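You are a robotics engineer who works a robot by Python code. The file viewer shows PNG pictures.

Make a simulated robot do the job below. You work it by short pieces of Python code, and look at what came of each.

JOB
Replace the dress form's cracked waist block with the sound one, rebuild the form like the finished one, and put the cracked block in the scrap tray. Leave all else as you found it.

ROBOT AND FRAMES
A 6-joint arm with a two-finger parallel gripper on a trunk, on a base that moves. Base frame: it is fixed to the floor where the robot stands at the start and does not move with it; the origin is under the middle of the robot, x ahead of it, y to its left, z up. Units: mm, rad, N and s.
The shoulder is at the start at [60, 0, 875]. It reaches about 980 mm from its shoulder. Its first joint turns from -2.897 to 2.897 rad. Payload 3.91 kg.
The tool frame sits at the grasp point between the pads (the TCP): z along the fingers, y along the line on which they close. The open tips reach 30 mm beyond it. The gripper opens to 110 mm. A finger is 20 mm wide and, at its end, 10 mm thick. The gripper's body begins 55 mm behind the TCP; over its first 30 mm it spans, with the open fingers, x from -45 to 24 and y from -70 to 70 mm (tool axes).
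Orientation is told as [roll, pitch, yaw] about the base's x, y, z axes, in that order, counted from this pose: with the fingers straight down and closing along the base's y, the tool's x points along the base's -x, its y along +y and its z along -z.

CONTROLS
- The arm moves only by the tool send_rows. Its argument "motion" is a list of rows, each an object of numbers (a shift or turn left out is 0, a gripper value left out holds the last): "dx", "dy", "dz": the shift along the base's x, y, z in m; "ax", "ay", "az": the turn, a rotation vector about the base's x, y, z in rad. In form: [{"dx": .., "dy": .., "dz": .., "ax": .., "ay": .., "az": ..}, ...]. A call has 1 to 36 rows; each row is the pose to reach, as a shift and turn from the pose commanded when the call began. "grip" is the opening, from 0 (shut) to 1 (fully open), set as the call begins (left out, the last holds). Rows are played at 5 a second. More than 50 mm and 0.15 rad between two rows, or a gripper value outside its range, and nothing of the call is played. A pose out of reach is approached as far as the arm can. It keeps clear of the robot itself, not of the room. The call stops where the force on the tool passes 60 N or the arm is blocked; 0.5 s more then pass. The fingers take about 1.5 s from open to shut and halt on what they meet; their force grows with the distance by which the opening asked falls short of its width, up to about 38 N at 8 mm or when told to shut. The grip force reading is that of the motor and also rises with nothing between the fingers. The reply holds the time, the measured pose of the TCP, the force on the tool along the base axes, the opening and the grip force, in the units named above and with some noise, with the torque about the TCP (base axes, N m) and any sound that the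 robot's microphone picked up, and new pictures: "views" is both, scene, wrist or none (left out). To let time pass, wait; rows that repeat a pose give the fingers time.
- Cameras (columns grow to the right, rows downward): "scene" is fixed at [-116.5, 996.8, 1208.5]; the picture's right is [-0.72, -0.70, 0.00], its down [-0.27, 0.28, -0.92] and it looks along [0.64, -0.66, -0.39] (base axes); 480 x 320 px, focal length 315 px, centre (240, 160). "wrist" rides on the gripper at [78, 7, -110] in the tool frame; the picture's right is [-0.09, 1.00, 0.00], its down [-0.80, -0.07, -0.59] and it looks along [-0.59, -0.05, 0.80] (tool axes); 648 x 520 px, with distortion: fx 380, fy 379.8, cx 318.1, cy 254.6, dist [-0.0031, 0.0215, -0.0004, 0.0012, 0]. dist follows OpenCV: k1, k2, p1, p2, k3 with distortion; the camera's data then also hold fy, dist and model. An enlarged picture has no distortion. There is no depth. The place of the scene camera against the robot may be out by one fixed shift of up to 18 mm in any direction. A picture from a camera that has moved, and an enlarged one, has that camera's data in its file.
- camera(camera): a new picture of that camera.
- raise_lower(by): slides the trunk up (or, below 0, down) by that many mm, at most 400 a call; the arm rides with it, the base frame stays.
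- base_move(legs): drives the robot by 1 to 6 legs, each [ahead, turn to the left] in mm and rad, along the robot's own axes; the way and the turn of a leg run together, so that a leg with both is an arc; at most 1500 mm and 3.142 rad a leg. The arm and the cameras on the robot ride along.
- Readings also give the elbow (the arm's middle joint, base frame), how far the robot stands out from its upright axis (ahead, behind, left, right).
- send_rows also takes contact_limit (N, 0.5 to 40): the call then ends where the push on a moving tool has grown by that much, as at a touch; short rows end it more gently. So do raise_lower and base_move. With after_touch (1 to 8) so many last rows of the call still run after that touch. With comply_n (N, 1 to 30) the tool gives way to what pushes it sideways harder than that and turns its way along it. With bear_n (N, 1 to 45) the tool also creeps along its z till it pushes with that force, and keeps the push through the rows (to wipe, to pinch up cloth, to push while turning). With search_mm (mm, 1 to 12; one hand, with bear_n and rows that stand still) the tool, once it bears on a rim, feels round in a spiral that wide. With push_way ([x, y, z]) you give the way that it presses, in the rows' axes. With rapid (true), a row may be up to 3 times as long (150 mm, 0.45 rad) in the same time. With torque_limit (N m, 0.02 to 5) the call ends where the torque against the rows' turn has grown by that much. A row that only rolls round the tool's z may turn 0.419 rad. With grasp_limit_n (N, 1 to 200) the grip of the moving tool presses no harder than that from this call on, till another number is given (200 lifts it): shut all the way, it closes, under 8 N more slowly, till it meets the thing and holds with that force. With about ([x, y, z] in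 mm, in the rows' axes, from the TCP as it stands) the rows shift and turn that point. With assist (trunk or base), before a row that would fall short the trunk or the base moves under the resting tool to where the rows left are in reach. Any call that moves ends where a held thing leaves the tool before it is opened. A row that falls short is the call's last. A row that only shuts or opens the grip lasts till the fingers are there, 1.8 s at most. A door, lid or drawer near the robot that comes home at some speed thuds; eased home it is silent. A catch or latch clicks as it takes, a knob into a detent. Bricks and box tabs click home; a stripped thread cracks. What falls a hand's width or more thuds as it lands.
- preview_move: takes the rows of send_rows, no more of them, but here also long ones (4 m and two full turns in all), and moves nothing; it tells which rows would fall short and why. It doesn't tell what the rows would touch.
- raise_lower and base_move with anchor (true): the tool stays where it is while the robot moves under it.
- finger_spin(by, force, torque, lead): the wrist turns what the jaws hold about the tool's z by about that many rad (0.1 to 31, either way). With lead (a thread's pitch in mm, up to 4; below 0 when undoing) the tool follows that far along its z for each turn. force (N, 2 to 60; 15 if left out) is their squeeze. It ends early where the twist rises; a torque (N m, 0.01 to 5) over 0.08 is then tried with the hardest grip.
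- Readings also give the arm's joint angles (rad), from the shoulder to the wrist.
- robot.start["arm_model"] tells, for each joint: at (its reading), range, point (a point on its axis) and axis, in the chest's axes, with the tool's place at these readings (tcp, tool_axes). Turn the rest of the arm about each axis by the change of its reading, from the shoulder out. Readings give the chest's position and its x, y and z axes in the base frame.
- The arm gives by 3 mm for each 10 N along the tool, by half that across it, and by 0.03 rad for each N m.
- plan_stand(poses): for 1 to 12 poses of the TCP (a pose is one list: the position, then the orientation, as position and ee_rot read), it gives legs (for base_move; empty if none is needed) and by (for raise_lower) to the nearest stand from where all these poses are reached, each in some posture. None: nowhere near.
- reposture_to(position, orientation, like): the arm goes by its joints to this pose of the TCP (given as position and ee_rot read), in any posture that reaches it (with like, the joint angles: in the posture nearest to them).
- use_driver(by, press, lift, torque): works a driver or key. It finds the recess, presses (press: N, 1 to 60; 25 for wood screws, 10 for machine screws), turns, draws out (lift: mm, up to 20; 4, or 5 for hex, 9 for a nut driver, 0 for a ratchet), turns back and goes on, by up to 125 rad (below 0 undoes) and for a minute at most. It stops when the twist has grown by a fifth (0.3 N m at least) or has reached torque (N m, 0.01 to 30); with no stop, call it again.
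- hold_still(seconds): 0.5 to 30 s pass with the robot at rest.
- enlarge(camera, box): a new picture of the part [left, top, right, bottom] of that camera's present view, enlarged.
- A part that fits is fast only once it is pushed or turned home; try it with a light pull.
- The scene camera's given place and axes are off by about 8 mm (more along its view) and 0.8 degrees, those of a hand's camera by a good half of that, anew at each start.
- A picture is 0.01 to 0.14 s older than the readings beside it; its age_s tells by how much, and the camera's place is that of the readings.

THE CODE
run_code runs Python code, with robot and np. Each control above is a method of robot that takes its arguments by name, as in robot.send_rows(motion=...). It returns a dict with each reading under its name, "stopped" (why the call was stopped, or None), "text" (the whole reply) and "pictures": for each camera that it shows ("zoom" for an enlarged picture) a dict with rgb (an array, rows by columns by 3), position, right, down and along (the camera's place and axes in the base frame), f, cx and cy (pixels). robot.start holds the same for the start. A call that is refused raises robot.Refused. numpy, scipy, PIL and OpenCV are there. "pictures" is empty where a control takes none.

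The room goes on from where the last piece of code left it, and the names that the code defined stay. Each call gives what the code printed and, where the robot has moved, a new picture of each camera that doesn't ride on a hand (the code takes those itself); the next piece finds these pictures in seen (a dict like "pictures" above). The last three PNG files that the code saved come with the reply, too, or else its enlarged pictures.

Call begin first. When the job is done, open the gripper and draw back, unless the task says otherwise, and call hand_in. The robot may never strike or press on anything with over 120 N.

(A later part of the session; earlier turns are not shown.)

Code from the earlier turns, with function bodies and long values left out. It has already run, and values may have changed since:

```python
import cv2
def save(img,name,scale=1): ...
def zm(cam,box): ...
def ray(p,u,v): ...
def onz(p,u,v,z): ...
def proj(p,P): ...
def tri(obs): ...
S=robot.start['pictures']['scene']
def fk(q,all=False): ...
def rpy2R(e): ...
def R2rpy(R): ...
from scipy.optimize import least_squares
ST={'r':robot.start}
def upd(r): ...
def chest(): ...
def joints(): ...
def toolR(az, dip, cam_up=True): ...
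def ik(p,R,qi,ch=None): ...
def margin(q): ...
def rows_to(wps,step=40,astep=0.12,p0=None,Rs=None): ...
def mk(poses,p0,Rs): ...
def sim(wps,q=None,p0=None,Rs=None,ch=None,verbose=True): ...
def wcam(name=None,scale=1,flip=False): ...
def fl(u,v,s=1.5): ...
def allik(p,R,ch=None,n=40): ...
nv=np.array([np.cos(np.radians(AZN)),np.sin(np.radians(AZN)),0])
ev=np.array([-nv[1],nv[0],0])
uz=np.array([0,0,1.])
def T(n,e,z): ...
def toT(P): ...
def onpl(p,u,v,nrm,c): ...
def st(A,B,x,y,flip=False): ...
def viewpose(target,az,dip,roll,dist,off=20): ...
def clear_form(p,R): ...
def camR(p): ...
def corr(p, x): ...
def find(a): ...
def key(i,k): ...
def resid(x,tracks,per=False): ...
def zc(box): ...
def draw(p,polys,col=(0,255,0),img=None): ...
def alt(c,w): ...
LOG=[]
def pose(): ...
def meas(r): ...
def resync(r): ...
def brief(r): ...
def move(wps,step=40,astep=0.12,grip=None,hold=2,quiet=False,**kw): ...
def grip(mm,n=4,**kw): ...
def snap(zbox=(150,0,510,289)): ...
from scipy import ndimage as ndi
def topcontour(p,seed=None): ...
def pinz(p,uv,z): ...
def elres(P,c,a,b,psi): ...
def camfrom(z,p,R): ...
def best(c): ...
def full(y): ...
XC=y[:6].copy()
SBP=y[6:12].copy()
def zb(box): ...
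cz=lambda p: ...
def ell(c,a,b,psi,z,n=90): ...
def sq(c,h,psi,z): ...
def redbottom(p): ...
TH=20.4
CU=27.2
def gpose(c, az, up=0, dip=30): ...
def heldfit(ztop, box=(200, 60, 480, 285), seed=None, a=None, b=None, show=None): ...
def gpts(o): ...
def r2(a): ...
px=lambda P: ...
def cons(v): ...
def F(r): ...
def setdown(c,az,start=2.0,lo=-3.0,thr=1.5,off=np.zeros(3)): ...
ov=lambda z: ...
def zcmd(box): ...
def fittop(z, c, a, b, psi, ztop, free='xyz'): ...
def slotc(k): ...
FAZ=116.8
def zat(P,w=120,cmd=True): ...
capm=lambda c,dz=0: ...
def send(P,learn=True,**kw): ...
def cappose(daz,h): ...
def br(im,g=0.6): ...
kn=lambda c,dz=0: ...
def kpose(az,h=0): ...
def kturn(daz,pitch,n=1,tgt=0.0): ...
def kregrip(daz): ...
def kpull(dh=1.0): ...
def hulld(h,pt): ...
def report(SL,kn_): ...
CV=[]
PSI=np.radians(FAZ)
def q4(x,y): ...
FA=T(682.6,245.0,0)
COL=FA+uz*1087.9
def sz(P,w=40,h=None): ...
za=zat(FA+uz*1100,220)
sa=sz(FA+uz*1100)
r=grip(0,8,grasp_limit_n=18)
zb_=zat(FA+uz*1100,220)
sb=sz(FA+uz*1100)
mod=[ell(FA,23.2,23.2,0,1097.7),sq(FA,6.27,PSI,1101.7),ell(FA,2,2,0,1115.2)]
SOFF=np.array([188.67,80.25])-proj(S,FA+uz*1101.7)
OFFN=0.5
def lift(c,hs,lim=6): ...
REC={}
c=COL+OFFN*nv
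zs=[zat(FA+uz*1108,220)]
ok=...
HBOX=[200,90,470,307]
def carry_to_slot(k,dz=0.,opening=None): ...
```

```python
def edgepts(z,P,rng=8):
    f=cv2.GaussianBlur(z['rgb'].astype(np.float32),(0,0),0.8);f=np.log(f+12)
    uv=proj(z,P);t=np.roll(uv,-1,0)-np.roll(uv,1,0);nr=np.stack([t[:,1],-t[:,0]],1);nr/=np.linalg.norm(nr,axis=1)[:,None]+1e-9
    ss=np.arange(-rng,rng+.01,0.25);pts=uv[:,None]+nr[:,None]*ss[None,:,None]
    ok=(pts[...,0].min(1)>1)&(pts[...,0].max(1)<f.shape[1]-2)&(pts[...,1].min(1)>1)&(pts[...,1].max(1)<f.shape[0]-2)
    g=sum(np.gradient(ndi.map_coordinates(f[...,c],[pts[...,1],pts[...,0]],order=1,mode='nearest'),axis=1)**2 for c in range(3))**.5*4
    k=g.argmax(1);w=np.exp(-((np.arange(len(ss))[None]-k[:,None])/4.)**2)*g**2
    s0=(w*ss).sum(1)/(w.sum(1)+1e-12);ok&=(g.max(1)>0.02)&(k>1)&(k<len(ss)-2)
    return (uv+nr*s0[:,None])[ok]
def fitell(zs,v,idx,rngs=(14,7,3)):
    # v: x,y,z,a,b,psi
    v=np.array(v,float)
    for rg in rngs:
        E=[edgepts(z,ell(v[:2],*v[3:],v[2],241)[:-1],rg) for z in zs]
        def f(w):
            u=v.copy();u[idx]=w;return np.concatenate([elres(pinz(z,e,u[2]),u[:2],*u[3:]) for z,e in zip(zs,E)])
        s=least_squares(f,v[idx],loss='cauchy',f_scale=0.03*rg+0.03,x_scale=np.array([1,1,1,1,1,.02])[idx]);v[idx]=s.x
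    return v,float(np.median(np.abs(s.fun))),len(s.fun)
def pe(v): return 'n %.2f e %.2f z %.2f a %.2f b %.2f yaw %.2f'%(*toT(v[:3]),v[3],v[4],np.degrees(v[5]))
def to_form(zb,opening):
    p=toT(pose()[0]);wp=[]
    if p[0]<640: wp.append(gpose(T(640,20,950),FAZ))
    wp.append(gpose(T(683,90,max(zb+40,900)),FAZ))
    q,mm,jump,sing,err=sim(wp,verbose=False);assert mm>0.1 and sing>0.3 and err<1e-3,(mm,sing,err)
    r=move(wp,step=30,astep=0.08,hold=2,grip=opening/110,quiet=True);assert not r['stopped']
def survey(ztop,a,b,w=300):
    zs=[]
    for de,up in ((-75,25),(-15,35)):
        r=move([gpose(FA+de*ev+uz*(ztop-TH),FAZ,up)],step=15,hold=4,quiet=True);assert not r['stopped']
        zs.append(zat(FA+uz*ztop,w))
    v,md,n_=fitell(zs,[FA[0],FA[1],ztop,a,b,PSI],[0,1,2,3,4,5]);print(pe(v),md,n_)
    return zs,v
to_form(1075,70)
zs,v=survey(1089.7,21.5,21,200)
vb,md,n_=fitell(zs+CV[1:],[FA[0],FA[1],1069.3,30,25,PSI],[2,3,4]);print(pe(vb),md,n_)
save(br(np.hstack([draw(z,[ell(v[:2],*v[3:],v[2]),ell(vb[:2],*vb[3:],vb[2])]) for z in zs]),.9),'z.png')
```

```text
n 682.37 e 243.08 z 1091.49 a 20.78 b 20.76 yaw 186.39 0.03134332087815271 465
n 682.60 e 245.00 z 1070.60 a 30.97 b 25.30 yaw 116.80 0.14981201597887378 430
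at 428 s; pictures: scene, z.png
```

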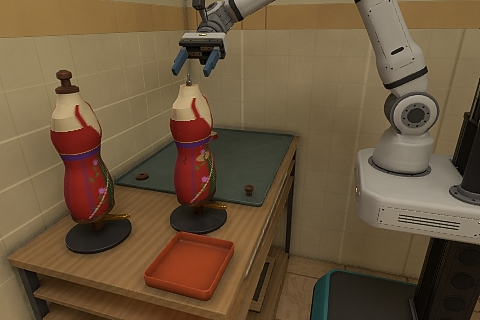

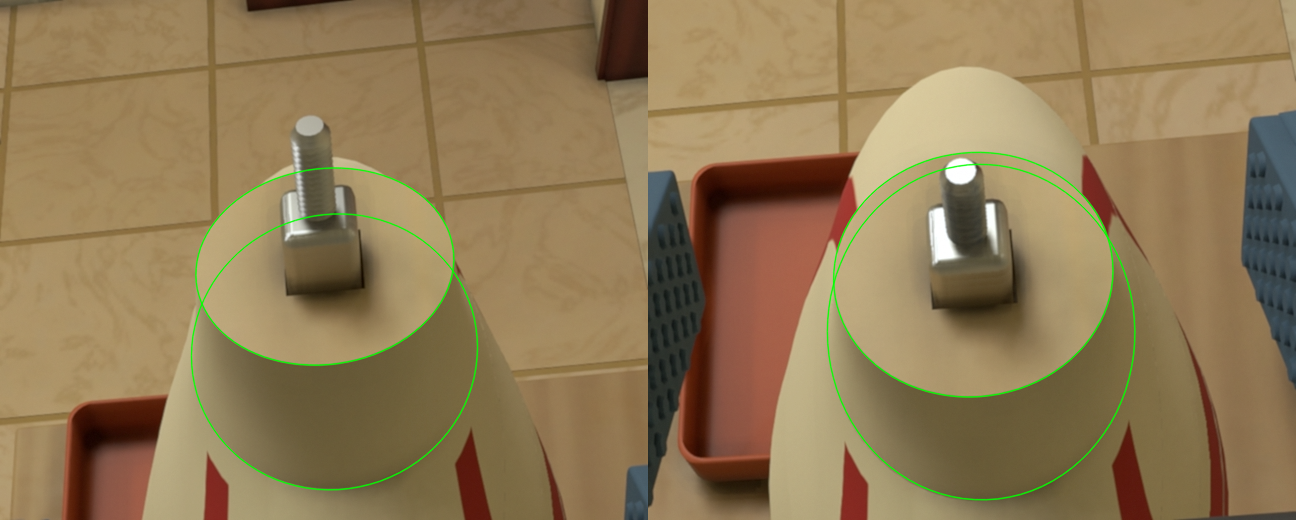

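```python
ZT=1090.0;TH=20.4
def zbot(k): return ZT-k*TH
def grab_on_form(k,zb,opening,n=683.0,e=244.9,force=18):
    c=T(n,e,zb)
    r=move([gpose(c,FAZ,28)],step=15,hold=3,grip=opening/110,quiet=True)
    r=move([gpose(c,FAZ,0)],step=5,hold=4,contact_limit=3,quiet=True);assert not r['stopped']
    za=zcmd(HBOX);sa=sz(FA+uz*(zb+12),70)
    r=grip(0,8,grasp_limit_n=force);brief(r)
    for it in range(3):
        f=F(r)
        if abs(f[0])<0.9 and abs(f[1])<0.9 and abs(f[2])<1.5:break
        c=c+T(np.clip(f[0]*0.25,-1,1),np.clip(f[1]*0.2,-.6,.6),0)+uz*np.clip(f[2]*0.15,-.5,.5)
        r=send([gpose(c,FAZ,0)]*5,learn=False);brief(r)
    zb2=zcmd(HBOX);sb=sz(FA+uz*(zb+12),70)
    REC[k]=dict(c=c,zb=zb,pre=za,grip=zb2,width=r['opening'])
    save(br(np.hstack([za['rgb'],zb2['rgb']]),.85),'z.png',0.9)
    save(br(np.hstack([sa['rgb'],sb['rgb']]),.85),'s.png',1.2)
    return c
def pull_off(k):
    c=REC[k]['c'];zb=REC[k]['zb']
    top=1098.5-zb
    hs=[1.5,4,10]+list(np.arange(30,top-8,25))+[top-3]
    assert lift(c,hs)
    REC[k]['z_in']=zcmd(HBOX)
    assert lift(c,[top+2])
    REC[k]['z_stud']=zcmd(HBOX)
    assert lift(c,[top+28])
    REC[k]['z_free']=zcmd(HBOX)
    save(br(np.hstack([REC[k][a]['rgb'] for a in('z_in','z_stud','z_free')]),.85),'z2.png',0.8)
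    save(br(sz(FA+uz*1090,110)['rgb'],.85),'s2.png',1.5)
c=grab_on_form(1,zbot(1),66)
pull_off(1)
```

```text
t 434.4 cmd [ 683.   225.9 1096.8] meas [ 683.3  228.  1097.5] F [-0.3 -0.   0. ] T [ 0.    0.   -0.02] open 46.6 gf 18.0 stop None
[(1.5, [-0.0, 0.3, -0.4]), (4, [-0.4, -0.2, -0.2]), (10, [-0.4, -0.2, -0.3]), (25.90000000000009, [-0.4, 1.5, -0.6])]
[(30.90000000000009, [-0.1, 0.2, 0.7])]
[(56.90000000000009, [-0.1, 0.1, -0.2])]
at 442 s; pictures: scene, s.png, z2.png, s2.png
```

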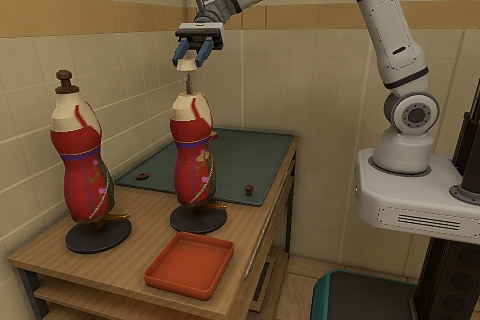

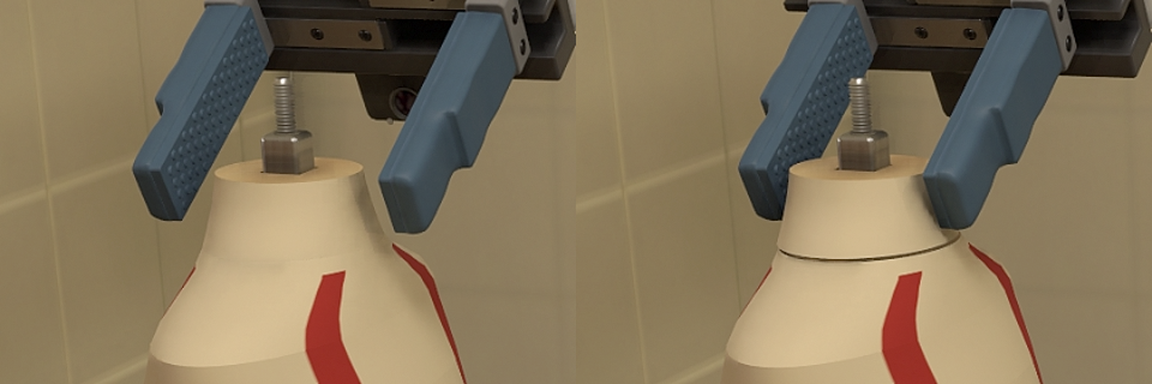

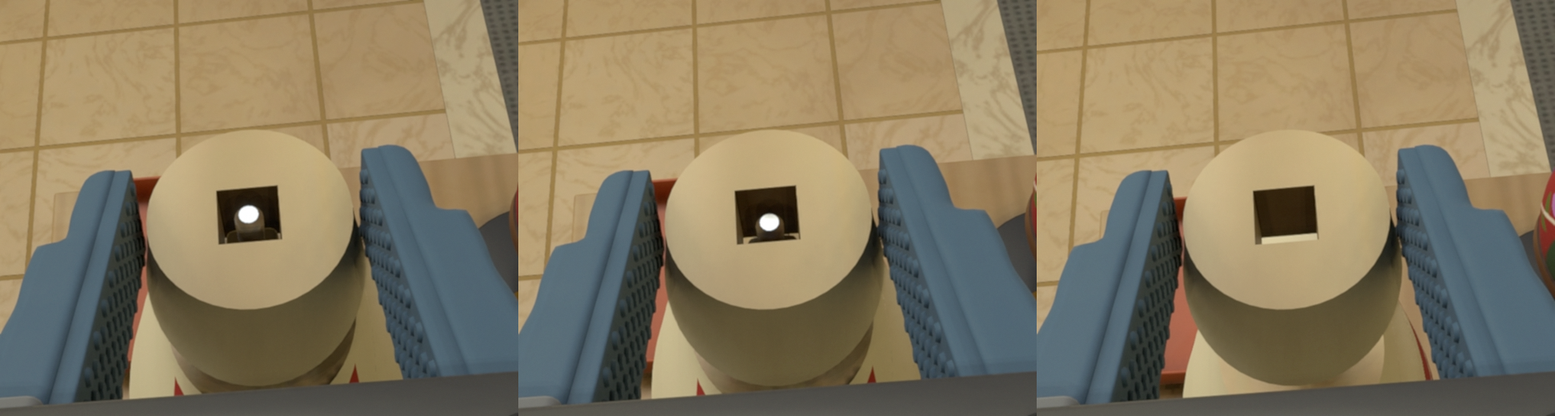

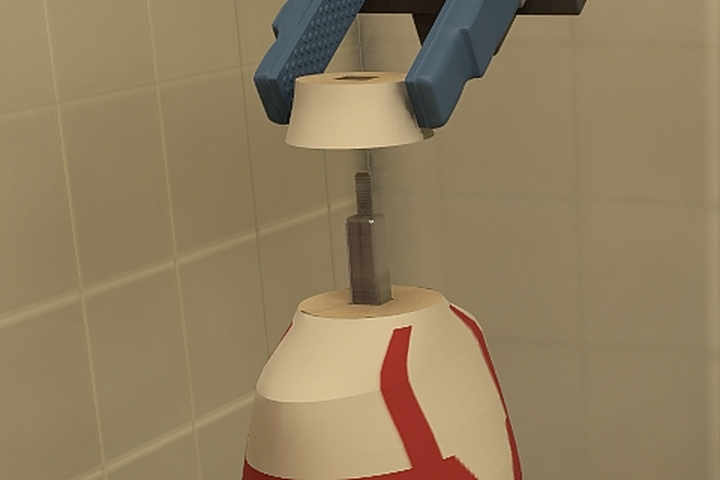

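```python
carry_to_slot(1)
import shutil;shutil.copy('z.png','zc.png')
to_form(zbot(1),85)
zs,v=survey(zbot(1),31,25,300)
vb,md,n_=fitell(zs,[v[0],v[1],zbot(2),71,33,PSI],[3,4]);print(pe(vb),md,n_)
save(br(np.hstack([draw(z,[ell(v[:2],*v[3:],v[2]),ell(vb[:2],*vb[3:],vb[2])]) for z in zs]),.9),'z.png')
```

```text
q [0.4  0.94 0.   1.93 0.99 1.18 0.26] margin 0.44 jump 0.09 sing 1.18 err 0.000
t 449.4 cmd [586.1 -14.  760.6] meas [585.8 -13.2 760.4] F [ 0.2 -0.2 -0.4] T [-0.02  0.01 -0.01] open 46.4 gf 18.1 stop None
f0 [ 0.2  0.1 -0.4] [(1.5, 0.1), (1.0, 0.2), (0.5, -0.2), (0.0, 1.2), (-0.5, 1.3), (-1.0, 4.8)]
t 458.2 cmd [586.1 -14.  749.6] meas [585.  -11.9 751.7] F [0.2 0.1 0.2] T [-0.04  0.01  0.01] open 60.4 gf 0.1 stop None
n 681.34 e 243.67 z 1069.57 a 29.78 b 24.99 yaw 116.41 0.09764075683180905 329
n 681.34 e 243.67 z 1049.20 a 69.56 b 31.25 yaw 116.80 0.3035853933200079 226
at 467 s; pictures: scene, zc.png, z.png
```

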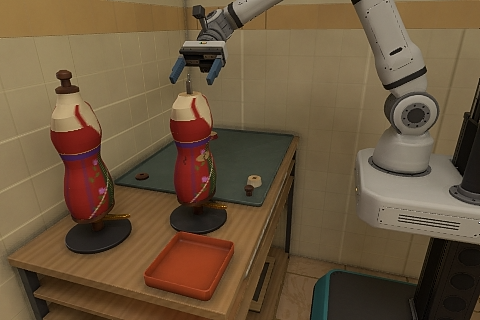

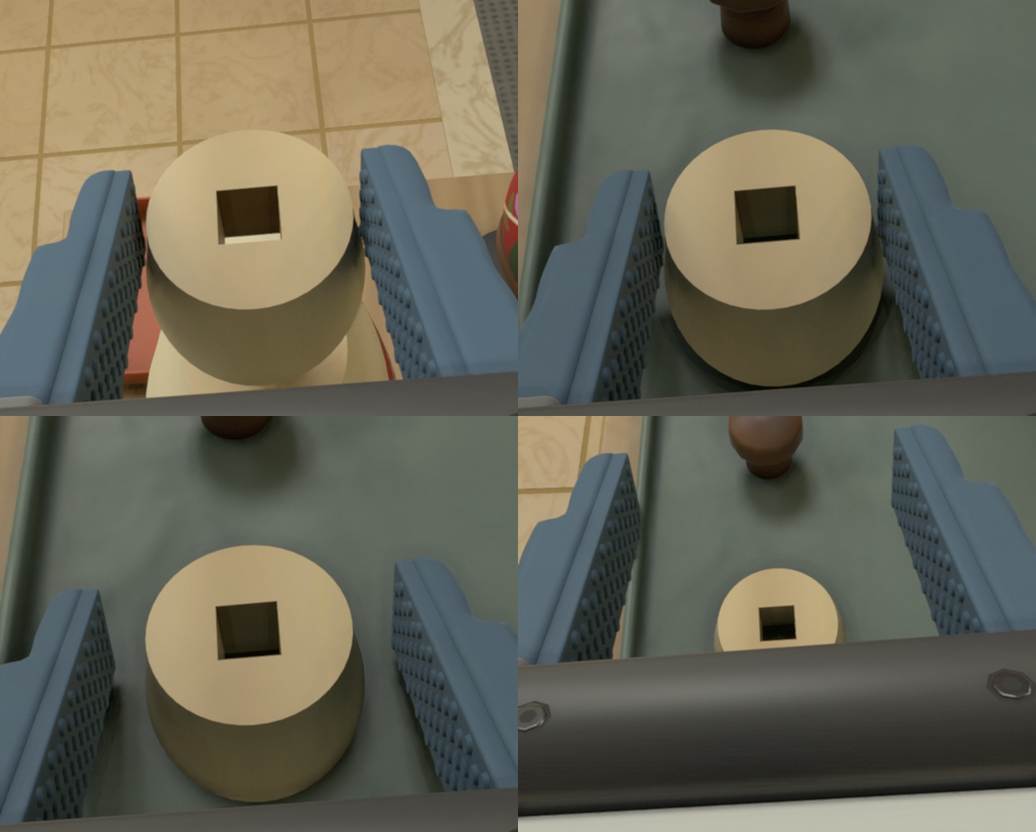

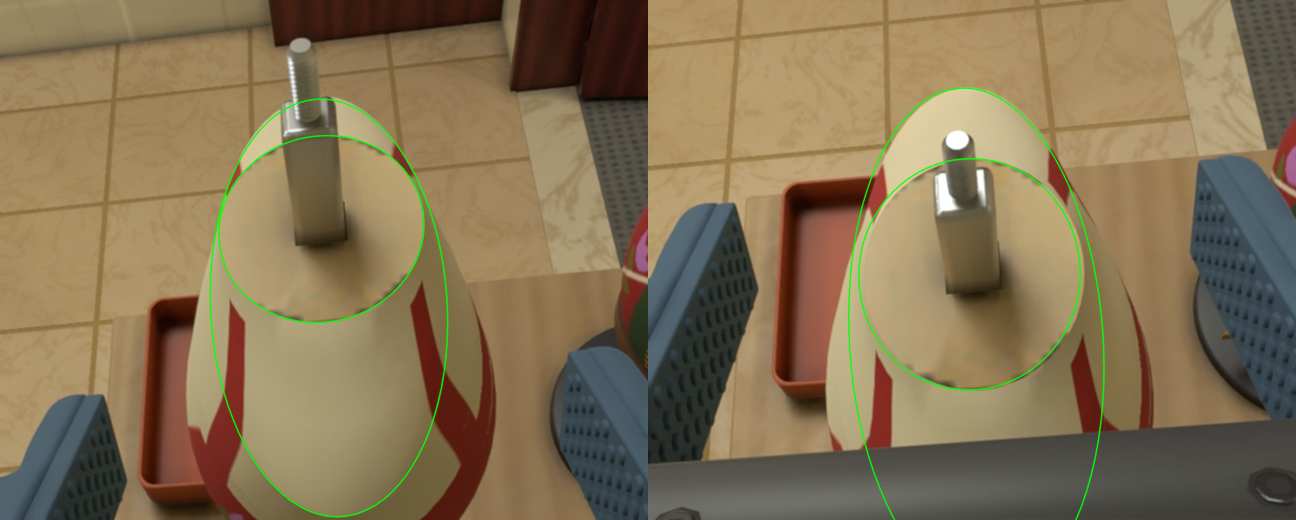

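```python
def ncam(z):
    # the same picture, placed as if the tool were at the nominal grip pose of a block at the origin, heading +x
    return corr(camfrom(z,*gpose(np.zeros(3),0)),XC)
def inhand(z,a,b,th=TH,idx=(0,1,5),x0=(0,0)):
    v,md,n_=fitell([ncam(z)],[x0[0],x0[1],th,a,b,0.],list(idx),rngs=(20,10,4));return v,md,n_
for nm in ('pre','grip','z_in','z_stud','z_free','held1','rel'):
    v,md,n_=inhand(REC[1][nm],20.78,20.78,idx=(0,1,2));print(nm,v.round(2),round(md,3),n_)
L=np.array(LOG);m=(L[:,1]>150)&(L[:,2]>1000)
print(L[m][:,3:].mean(0).round(2),L[m][:,3:].std(0).round(2));print(L[-6:].round(1))
```

```text
pre [-2.31  0.71 21.35 20.78 20.78  0.  ] 0.029 230
grip [-2.25  0.38 21.58 20.78 20.78  0.  ] 0.05 225
z_in [-2.29  0.4  21.68 20.78 20.78  0.  ] 0.036 226
z_stud [-2.3   0.4  21.69 20.78 20.78  0.  ] 0.036 228
z_free [-2.26  0.39 21.59 20.78 20.78  0.  ] 0.039 231
held1 [-2.37  0.37 21.78 20.78 20.78  0.  ] 0.028 232
rel [-2.36  0.47 21.94 20.78 20.78  0.  ] 0.029 240
[-0.09  0.28 -0.01  3.1  -1.33  3.24] [0.82 0.86 0.91 2.69 3.09 3.13]
[[ 586.1  -14.   749.6   -0.8    1.5    2.8    0.6    0.8    5.4]
 [ 586.1  -14.   749.6   -1.     2.1    2.1    0.7    0.3    5.4]
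 [ 586.1  -14.   840.6    0.4    2.3    0.8    6.    -3.8    2.7]
 [ 683.    71.  1136.8    1.3    0.4    2.2    4.5    0.6    4.1]
 [ 682.6  151.  1101.4    1.3    1.7    0.5    4.5    2.2    4.1]
 [ 682.6  211.  1111.4   -0.6    2.1    1.4    4.6    2.     4.4]]
at 467 s; pictures: none, as the robot has not moved
```

```python
YB=0.39
HBOX=[170,30,510,303]
AB={1:(20.78,20.78),'S':tuple(SBP[3:5])}
def grab_on_form(k,zb,opening,force=18,xt=-1.0):
    c=T(682.4,244.3,zb)
    r=move([gpose(c,FAZ,28)],step=15,hold=3,grip=opening/110,quiet=True)
    z=zcmd(HBOX);v,md,n_=fitell([z],[c[0],c[1],zb+TH,*AB[k],PSI],[0,1,5]);print('above',pe(v),round(md,2),n_)
    assert md<0.25 and np.linalg.norm(v[:2]-c[:2])<4
    c=T(toT(v[:3])[0]+YB,toT(v[:3])[1]-xt,zb)
    r=move([gpose(c,FAZ,26),gpose(c,FAZ,0)],step=5,hold=4,contact_limit=3,quiet=True);assert not r['stopped']
    for it in range(3):
        za=zcmd(HBOX);v,md,n_=inhand(za,*AB[k]);print('pre x %.2f y %.2f yaw %.2f'%(v[0],v[1],np.degrees(v[5])),round(md,2),n_)
        if abs(v[1]-YB)<0.35 and abs(v[0]-xt)<1.0:break
        c=c-nv*(v[1]-YB)+ev*(v[0]-xt)*0.8
        r=send([gpose(c,FAZ,0)]*4,learn=False)
    sa=sz(FA+uz*(zb+12),80)
    r=grip(0,8,grasp_limit_n=force);brief(r)
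    for it in range(3):
        f=F(r)
        if abs(f[0])<0.9 and abs(f[1])<0.9 and abs(f[2])<1.5:break
        c=c+T(np.clip(f[0]*0.25,-1,1),np.clip(f[1]*0.2,-.6,.6),0)+uz*np.clip(f[2]*0.15,-.5,.5)
        r=send([gpose(c,FAZ,0)]*5,learn=False);brief(r)
    zb2=zcmd(HBOX);sb=sz(FA+uz*(zb+12),80)
    v,md,n_=inhand(zb2,*AB[k]);print('gripped x %.2f y %.2f yaw %.2f'%(v[0],v[1],np.degrees(v[5])),round(md,2),n_)
    REC[k]=dict(c=c,zb=zb,pre=za,grip=zb2,width=r['opening'])
    save(br(np.hstack([za['rgb'],zb2['rgb']]),.85),'z.png',0.9)
    save(br(np.hstack([sa['rgb'],sb['rgb']]),.85),'s.png',1.2)
    return c
AB[2]=(29.8,25.0)
c=grab_on_form(2,zbot(2),82)
```

```text
above n 682.82 e 243.59 z 1069.60 a 29.80 b 25.00 yaw 116.67 0.04 203
pre x 0.09 y 0.17 yaw 0.83 0.07 214
pre x -0.15 y 1.25 yaw -0.13 0.05 209
pre x -0.74 y 0.12 yaw -0.33 0.04 212
t 475.6 cmd [ 682.6  227.1 1076.4] meas [ 682.5  227.4 1077.7] F [ 0.1  0.  -0.1] T [0.01 0.   0.01] open 58.2 gf 17.7 stop None
gripped x -0.55 y 0.41 yaw -0.85 0.14 215
at 476 s; pictures: scene, z.png, s.png
```

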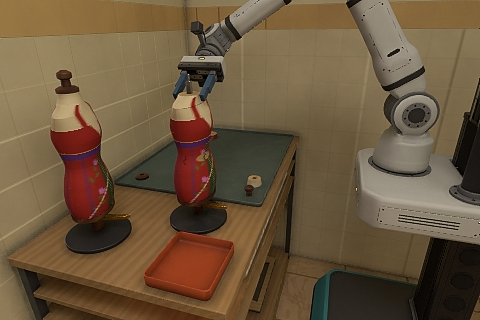

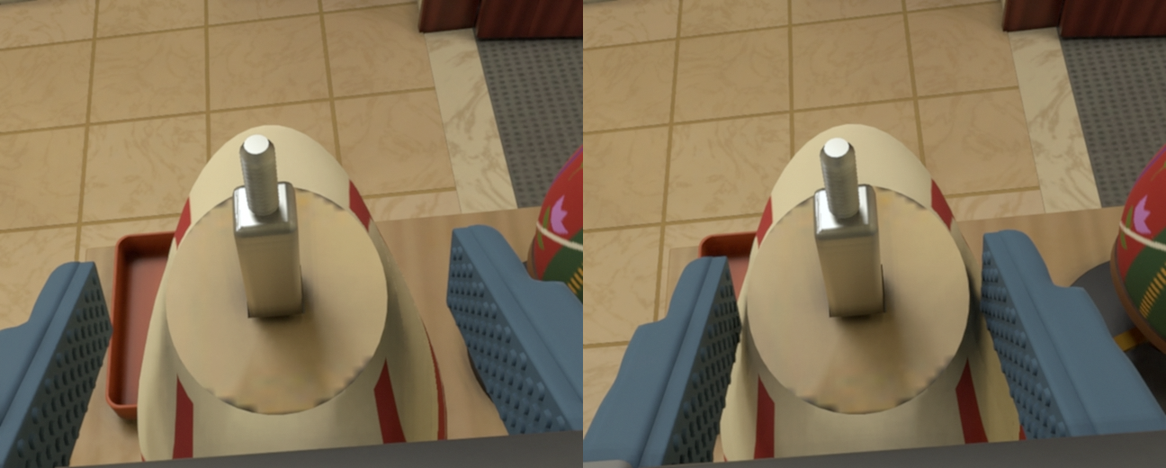

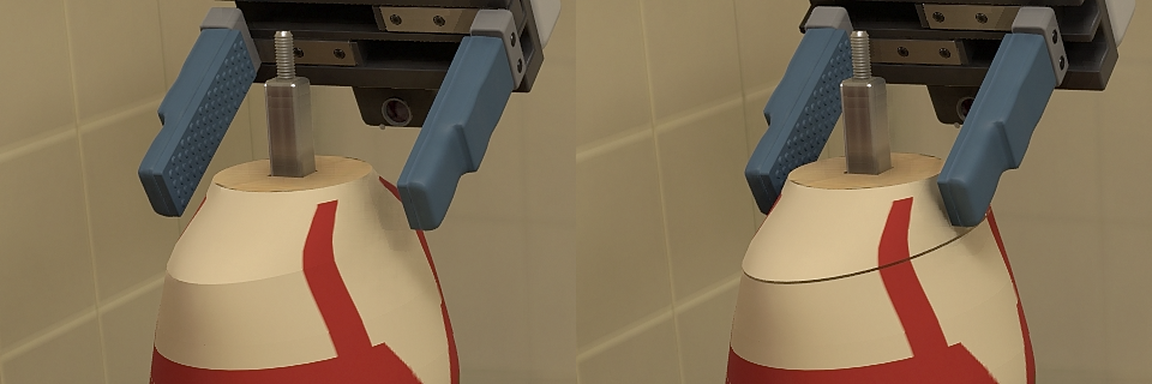

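```python
pull_off(2)
v,md,n_=inhand(REC[2]['z_free'],*AB[2]);print('free x %.2f y %.2f yaw %.2f'%(v[0],v[1],np.degrees(v[5])),round(md,2),n_, ST['r']['opening'])
r=upd(robot.hold_still(seconds=3));brief(r)
v,md,n_=inhand(zcmd(HBOX),*AB[2]);print('free x %.2f y %.2f yaw %.2f'%(v[0],v[1],np.degrees(v[5])),round(md,2),n_)
```

```text
[(1.5, [0.4, -1.0, -0.3]), (4, [0.2, -0.6, -0.5]), (10, [0.1, -0.2, -0.5]), (np.float64(30.0), [0.2, 0.2, 0.1]), (46.299999999999955, [-1.4, -0.5, -0.1])]
[(51.299999999999955, [0.2, -0.4, -0.5])]
[(77.29999999999995, [0.0, -0.2, -0.1])]
free x -0.46 y 0.52 yaw -1.73 0.11 218 58.2
t 488.0 cmd [ 682.6  227.1 1153.7] meas [ 682.4  228.6 1153.4] F [ 0.   0.2 -0.5] T [-0.03 -0.02 -0.02] open 58.2 gf 17.8 stop None
free x -0.48 y 0.52 yaw -1.75 0.12 220
at 488 s; pictures: scene, z2.png, s2.png
```

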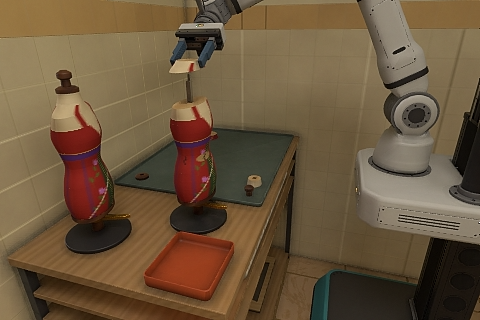

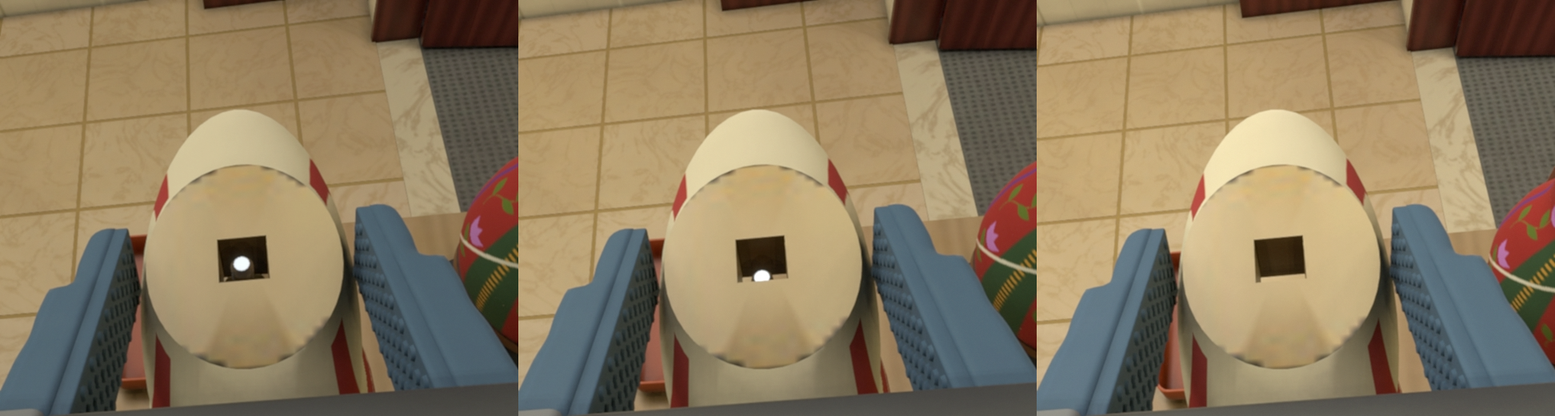

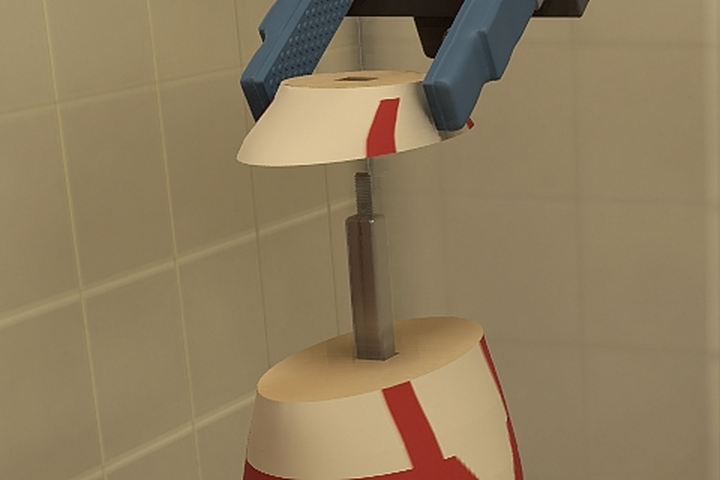

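```python
carry_to_slot(2);shutil.copy('z.png','zc.png')
def nxt(k,a,b,opening):
    to_form(zbot(k-1),opening)
    zs,v=survey(zbot(k-1),a,b,380)
    AB[k]=(v[3],v[4]);SV[k]=v
    save(br(np.hstack([draw(z,[ell(v[:2],*v[3:],v[2])]) for z in zs]),.9),'z.png')
SV={}
nxt(3,70.5,32,100)
```

```text
q [0.27 0.98 0.   1.79 1.38 1.08 0.42] margin 0.44 jump 0.09 sing 1.08 err 0.000
t 495.3 cmd [709.5  26.8 760.6] meas [709.7  28.5 761. ] F [-0.1  0.  -0.6] T [-0.03  0.    0.02] open 58.2 gf 18.0 stop None
f0 [ 0.1 -0.1 -0.5] [(1.5, -0.1), (1.0, 0.2), (0.5, -0.1), (0.0, 0.2), (-0.5, 0.8), (-1.0, 4.0)]
t 504.1 cmd [709.5  26.8 749.6] meas [709.7  28.1 751.6] F [0.  0.2 0.2] T [-0.02  0.04  0.  ] open 72.8 gf 0.0 stop None
n 682.45 e 245.46 z 1049.22 a 70.00 b 31.05 yaw 116.96 0.0630322907716707 409
at 513 s; pictures: scene, zc.png, z.png
```

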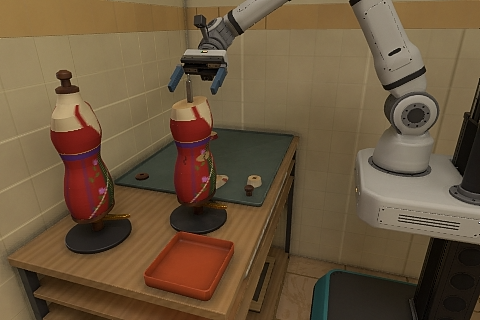

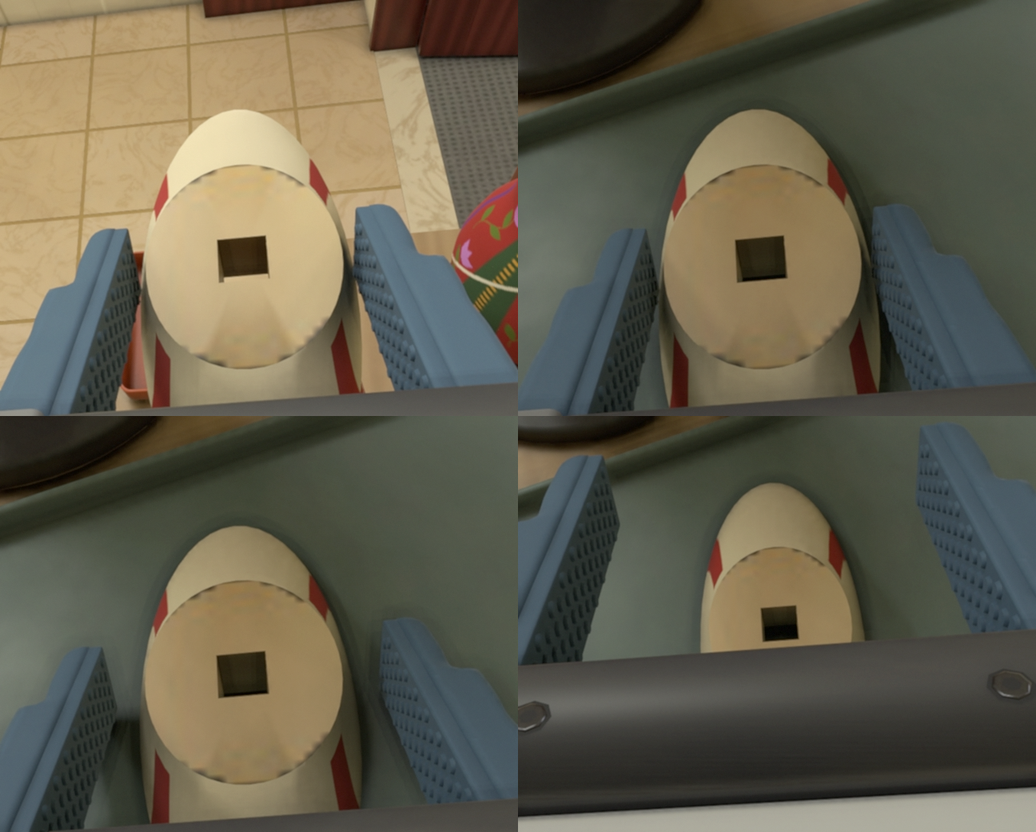

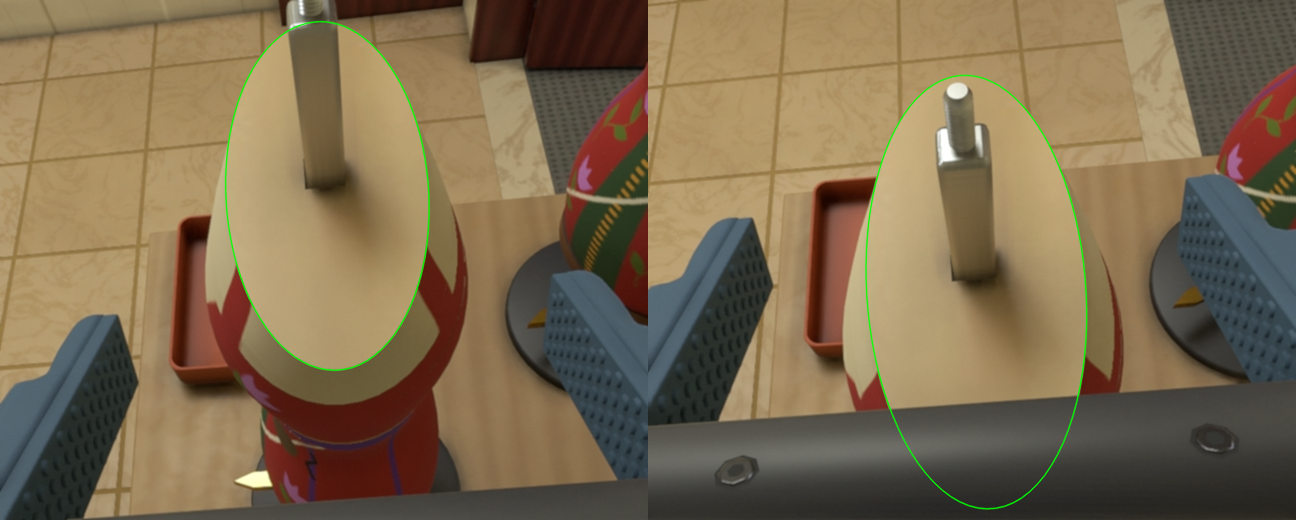

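```python
def ih(z,k,lab=''):
    v,md,n_=inhand(z,*AB[k]);print(lab,'x %.2f y %.2f yaw %.2f'%(v[0],v[1],np.degrees(v[5])),round(md,2),n_);return v
c=grab_on_form(3,zbot(3),98)
pull_off(3);v=ih(REC[3]['z_free'],3,'free')
```

```text
above n 682.40 e 244.57 z 1049.20 a 70.00 b 31.05 yaw 116.91 0.04 140
pre x -0.29 y 0.36 yaw 0.19 0.05 157
t 519.4 cmd [ 682.8  226.6 1056. ] meas [ 682.7  226.8 1056.9] F [-0.1 -0.2  0.9] T [-0.   -0.01 -0.02] open 74.8 gf 17.2 stop None
gripped x -1.92 y 0.38 yaw -0.03 0.08 157
RESYNC stopped in row 4: the held thing left the tool; the commanded pose is now the measured one [ 0.1  0.3 -6.7]
t 524.1 cmd [ 683.   226.8 1079.3] meas [ 683.   226.8 1079.3] F [ 0.8  0.3 -0.1] T [-0.02  0.01  0.05] open 43.4 gf 0.1 stop stopped in row 4: the held thing left the tool; the commanded pose is now the measured one
HALT [(1.5, [-0.0, -0.1, 1.1]), (4, [-0.4, 0.2, 1.1]), (10, [0.1, 0.5, 1.2]), (np.float64(30.0), [0.8, 0.3, -0.1])]
Traceback (most recent call last):
  File "code70", line 5, in <module>
    pull_off(3);v=ih(REC[3]['z_free'],3,'free')
    ~~~~~~~~^^^
  File "code64", line 24, in pull_off
    assert lift(c,hs)
           ~~~~^^^^^^
AssertionError
at 524 s; pictures: scene, z.png, s.png
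```

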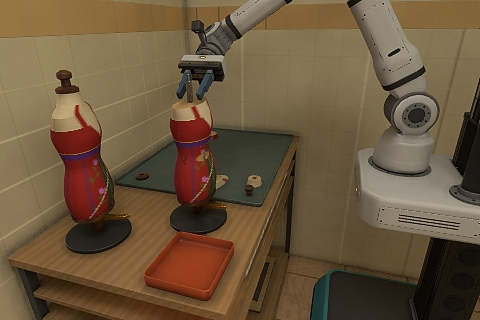

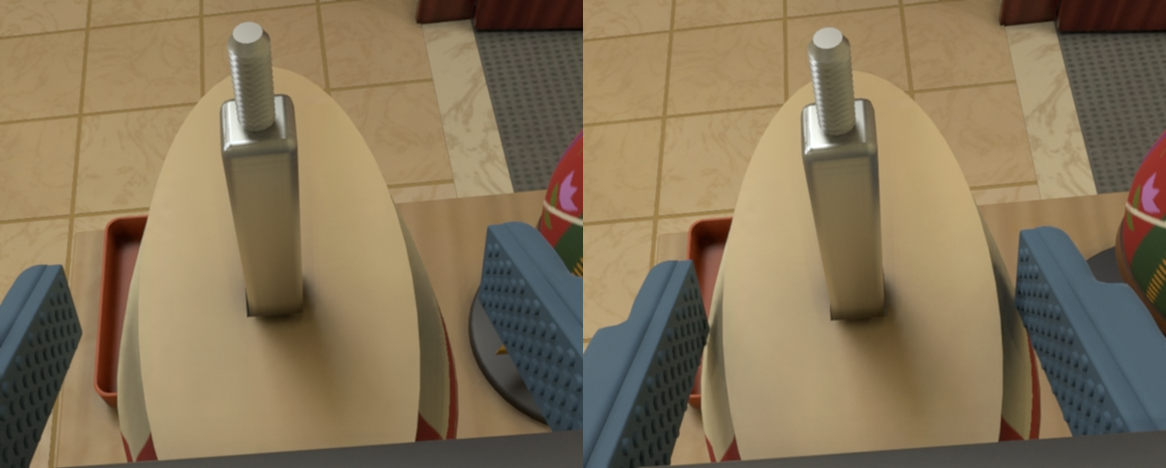

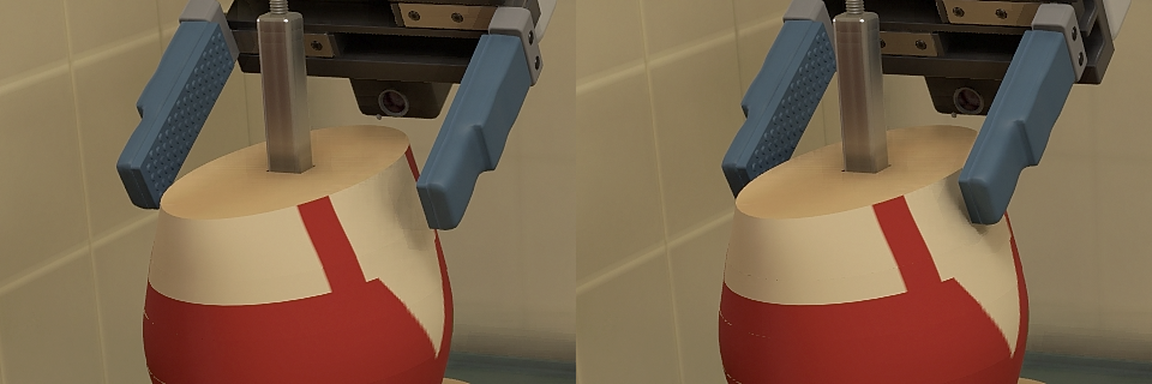

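```python
r=grip(104,6);brief(r)
r=move([gpose(FA-60*ev+uz*zbot(3),FAZ,30)],step=15,hold=4)
z=zat(FA+uz*zbot(2),380)
v,md,n_=fitell([z],[FA[0],FA[1],zbot(2),*AB[3],PSI],[0,1,5]);print(pe(v),md,n_)
SIDE=[]
for zc_,dp in [(1010,-12),(950,-12)]:
    pp,RR=viewpose(FA+uz*zc_,FAZ,dp,0,300);print(toT(pp).round());sim([(pp,RR)])
    r=move([(pp,RR)],step=20,astep=0.06,hold=4)
    SIDE.append(zat(FA+uz*zc_,220))
save(br(np.hstack([s_['rgb'] for s_ in SIDE]),.7),'z.png',1.2)
```

```text
t 528.0 cmd [ 683.   226.8 1079.3] meas [ 683.1  226.5 1078.8] F [ 0.1 -0.   0.1] T [ 0.    0.03 -0.01] open 104.0 gf 0.0 stop None
t 529.8 cmd [ 682.2  165.6 1085.9] meas [ 681.8  165.2 1085.8] F [-0.  -0.3  0.2] T [-0.03  0.01  0.  ] open 104.0 gf 0.1 stop None
n 683.10 e 245.39 z 1049.20 a 70.00 b 31.05 yaw 116.97 0.10115463063670095 217
[676.  72. 998.]
q [0.24 0.8  0.   1.8  1.47 1.87 0.54] margin 0.13 jump 0.11 sing 1.37 err 0.000
t 533.3 cmd [675.   71.9 998.3] meas [673.9  72.3 998.4] F [ 0.  -0.4  0.1] T [-0.   -0.01  0.02] open 104.0 gf 0.1 stop None
[676.  72. 938.]
q [0.24 0.93 0.   1.77 1.44 1.86 0.45] margin 0.14 jump 0.07 sing 1.86 err 0.000
t 535.0 cmd [675.5  71.6 938.5] meas [675.2  71.  938.9] F [-0.  -0.1  0.2] T [-0.03 -0.04  0.  ] open 104.0 gf 0.1 stop None
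at 535 s; pictures: scene, z.png
```

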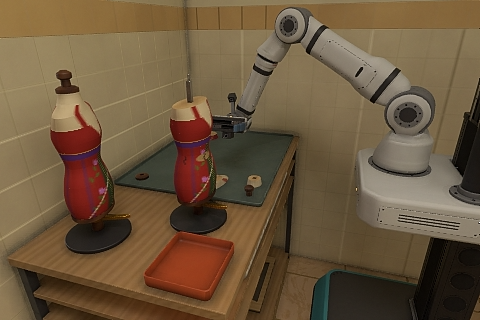

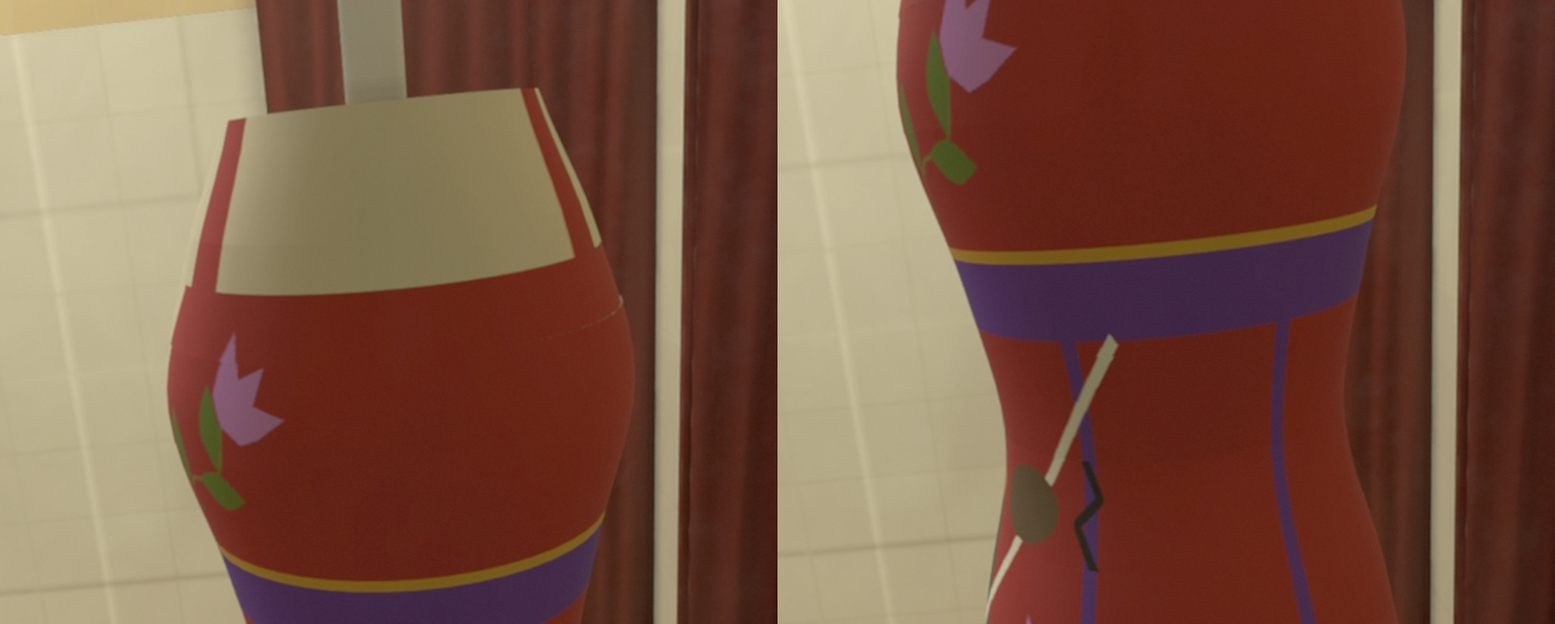

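```python
def aof(z): return np.interp(z,[840,903,921,960,1016,1047],[74.5,57.4,51.1,57.5,66.8,70])
def sil(cam,x,y):
    o,d=ray(cam,x,y);o=toT(o)-np.r_[toT(FA)[:2],0];d=toT(d)
    m=np.array([d[1],-d[0]]);m/=np.linalg.norm(m);dist=o[:2]@m;z=(o+d*(-o[1]/d[1]))[2]
    for it in range(3):
        a=aof(z);b=np.sqrt((dist**2-a*a*m[1]**2))/abs(m[0]);et=a*a*m[1]/dist;z=(o+d*((et-o[1])/d[1]))[2]
    return z,b
def edge_row(cam,y,x0,x1):
    f=np.log(cv2.GaussianBlur(cam['rgb'].astype(np.float32),(0,0),0.8)+10)[y-1:y+2].mean(0)
    g=(np.gradient(f,axis=0)**2).sum(1)[x0:x1];k=g.argmax();w=g[max(k-2,0):k+3];return x0+(w*np.arange(max(k-2,0),max(k-2,0)+len(w))).sum()/w.sum()
prof=[]
for cam,pts in [(SIDE[0],[(229,122),(213,175),(199,230),(185,290),(173,345),(168,390),(173,430),(188,480),(205,515),(221,550),(240,605)]),(SIDE[1],[(898-777,20),(897-777,70),(905-777,130),(924-777,190),(950-777,250),(978-777,330),(996-777,385),(1006-777,435),(1005-777,490),(997-777,550),(987-777,610)])]:
    for x,y in pts:
        yy=int(round(y/1.2));xx=edge_row(cam,yy,int(x/1.2)-6,int(x/1.2)+6);z,b=sil(cam,xx,yy);prof.append((z,b))
        print('z %.1f b %.1f'%(z,b))
    print()
for x,y in [(539,90),(570,165),(601,243),(622,300),(633,345),(634,390),(626,440),(605,513)]:
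    yy=int(round(y/1.2));xx=edge_row(SIDE[0],yy,int(x/1.2)-5,int(x/1.2)+5);print('R z %.1f b %.1f'%sil(SIDE[0],xx,yy))
print([round(zbot(k),1) for k in range(1,10)])
```

```text
z 1049.7 b 29.8
z 1040.6 b 33.4
z 1030.8 b 37.6
z 1019.7 b 42.7
z 1009.1 b 47.1
z 1000.2 b 49.4
z 991.8 b 49.5
z 980.5 b 47.5
z 972.4 b 45.1
z 964.1 b 42.8
z 950.5 b 39.8

z 1009.1 b 47.7
z 1001.0 b 49.6
z 990.5 b 50.0
z 979.3 b 47.5
z 967.6 b 44.1
z 951.3 b 40.4
z 939.6 b 38.1
z 929.0 b 37.4
z 917.0 b 39.1
z 904.1 b 43.0
z 890.6 b 46.0

R z 1049.6 b 31.1
R z 1035.9 b 37.2
R z 1021.4 b 42.8
R z 1010.0 b 47.3
R z 1000.8 b 49.4
R z 991.7 b 49.8
R z 981.2 b 47.9
R z 965.5 b 43.6
[1069.6, 1049.2, 1028.8, 1008.4, 988.0, 967.6, 947.2, 926.8, 906.4]
at 535 s; pictures: none, as the robot has not moved
```

```python
pp=T(760,20,1130);d=pp-S['position'];azs=np.degrees(np.arctan2(d[1],d[0]))+90;print(azs)
wp=[(T(700,30,1050),toolR(100,20)),(pp,toolR(azs,20))]
q,mm,jump,sing,err=sim(wp)
if mm>0.1 and sing>0.2:
    r=move(wp,step=25,astep=0.07,hold=4)
    p,R=pose()
    u,v=proj(S,p-R[:,2]*50)+SOFF
    z=zm('scene',[int(u-45),int(v-30),int(u+45),int(v+30)])
    sc=z['f']/S['f'];z=dict(z);z['cx']+=SOFF[0]*sc;z['cy']+=SOFF[1]*sc
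    tl=lambda L:np.array([p+R@np.array(a,float) for a in L])
    o=r['opening']/2
    big=dict(z);big['rgb']=cv2.resize(br(z['rgb'],.55),None,fx=3,fy=3,interpolation=cv2.INTER_CUBIC);big['f']*=3;big['cx']=big['cx']*3+1;big['cy']=big['cy']*3+1
    GZ=big;GP=(p,R)
    save(draw(big,[tl([(10,-o-10,-55),(10,-o-10,30),(-10,-o-10,30),(-10,-o-10,-55)]),tl([(24,0,-55),(-45,0,-55),(-45,0,-85),(24,0,-85),(24,0,-55)])]),'s.png')
```

```text
51.00376705476488
q [0.13 0.19 0.   2.02 1.96 0.56 0.91] margin 0.23 jump 0.12 sing 0.56 err 0.000
t 540.3 cmd [ 760.    19.8 1129.7] meas [ 759.8   19.  1128.7] F [ 0.2 -0.   0. ] T [-0.02 -0.02  0.  ] open 104.0 gf 0.0 stop None
at 540 s; pictures: scene, s.png
```

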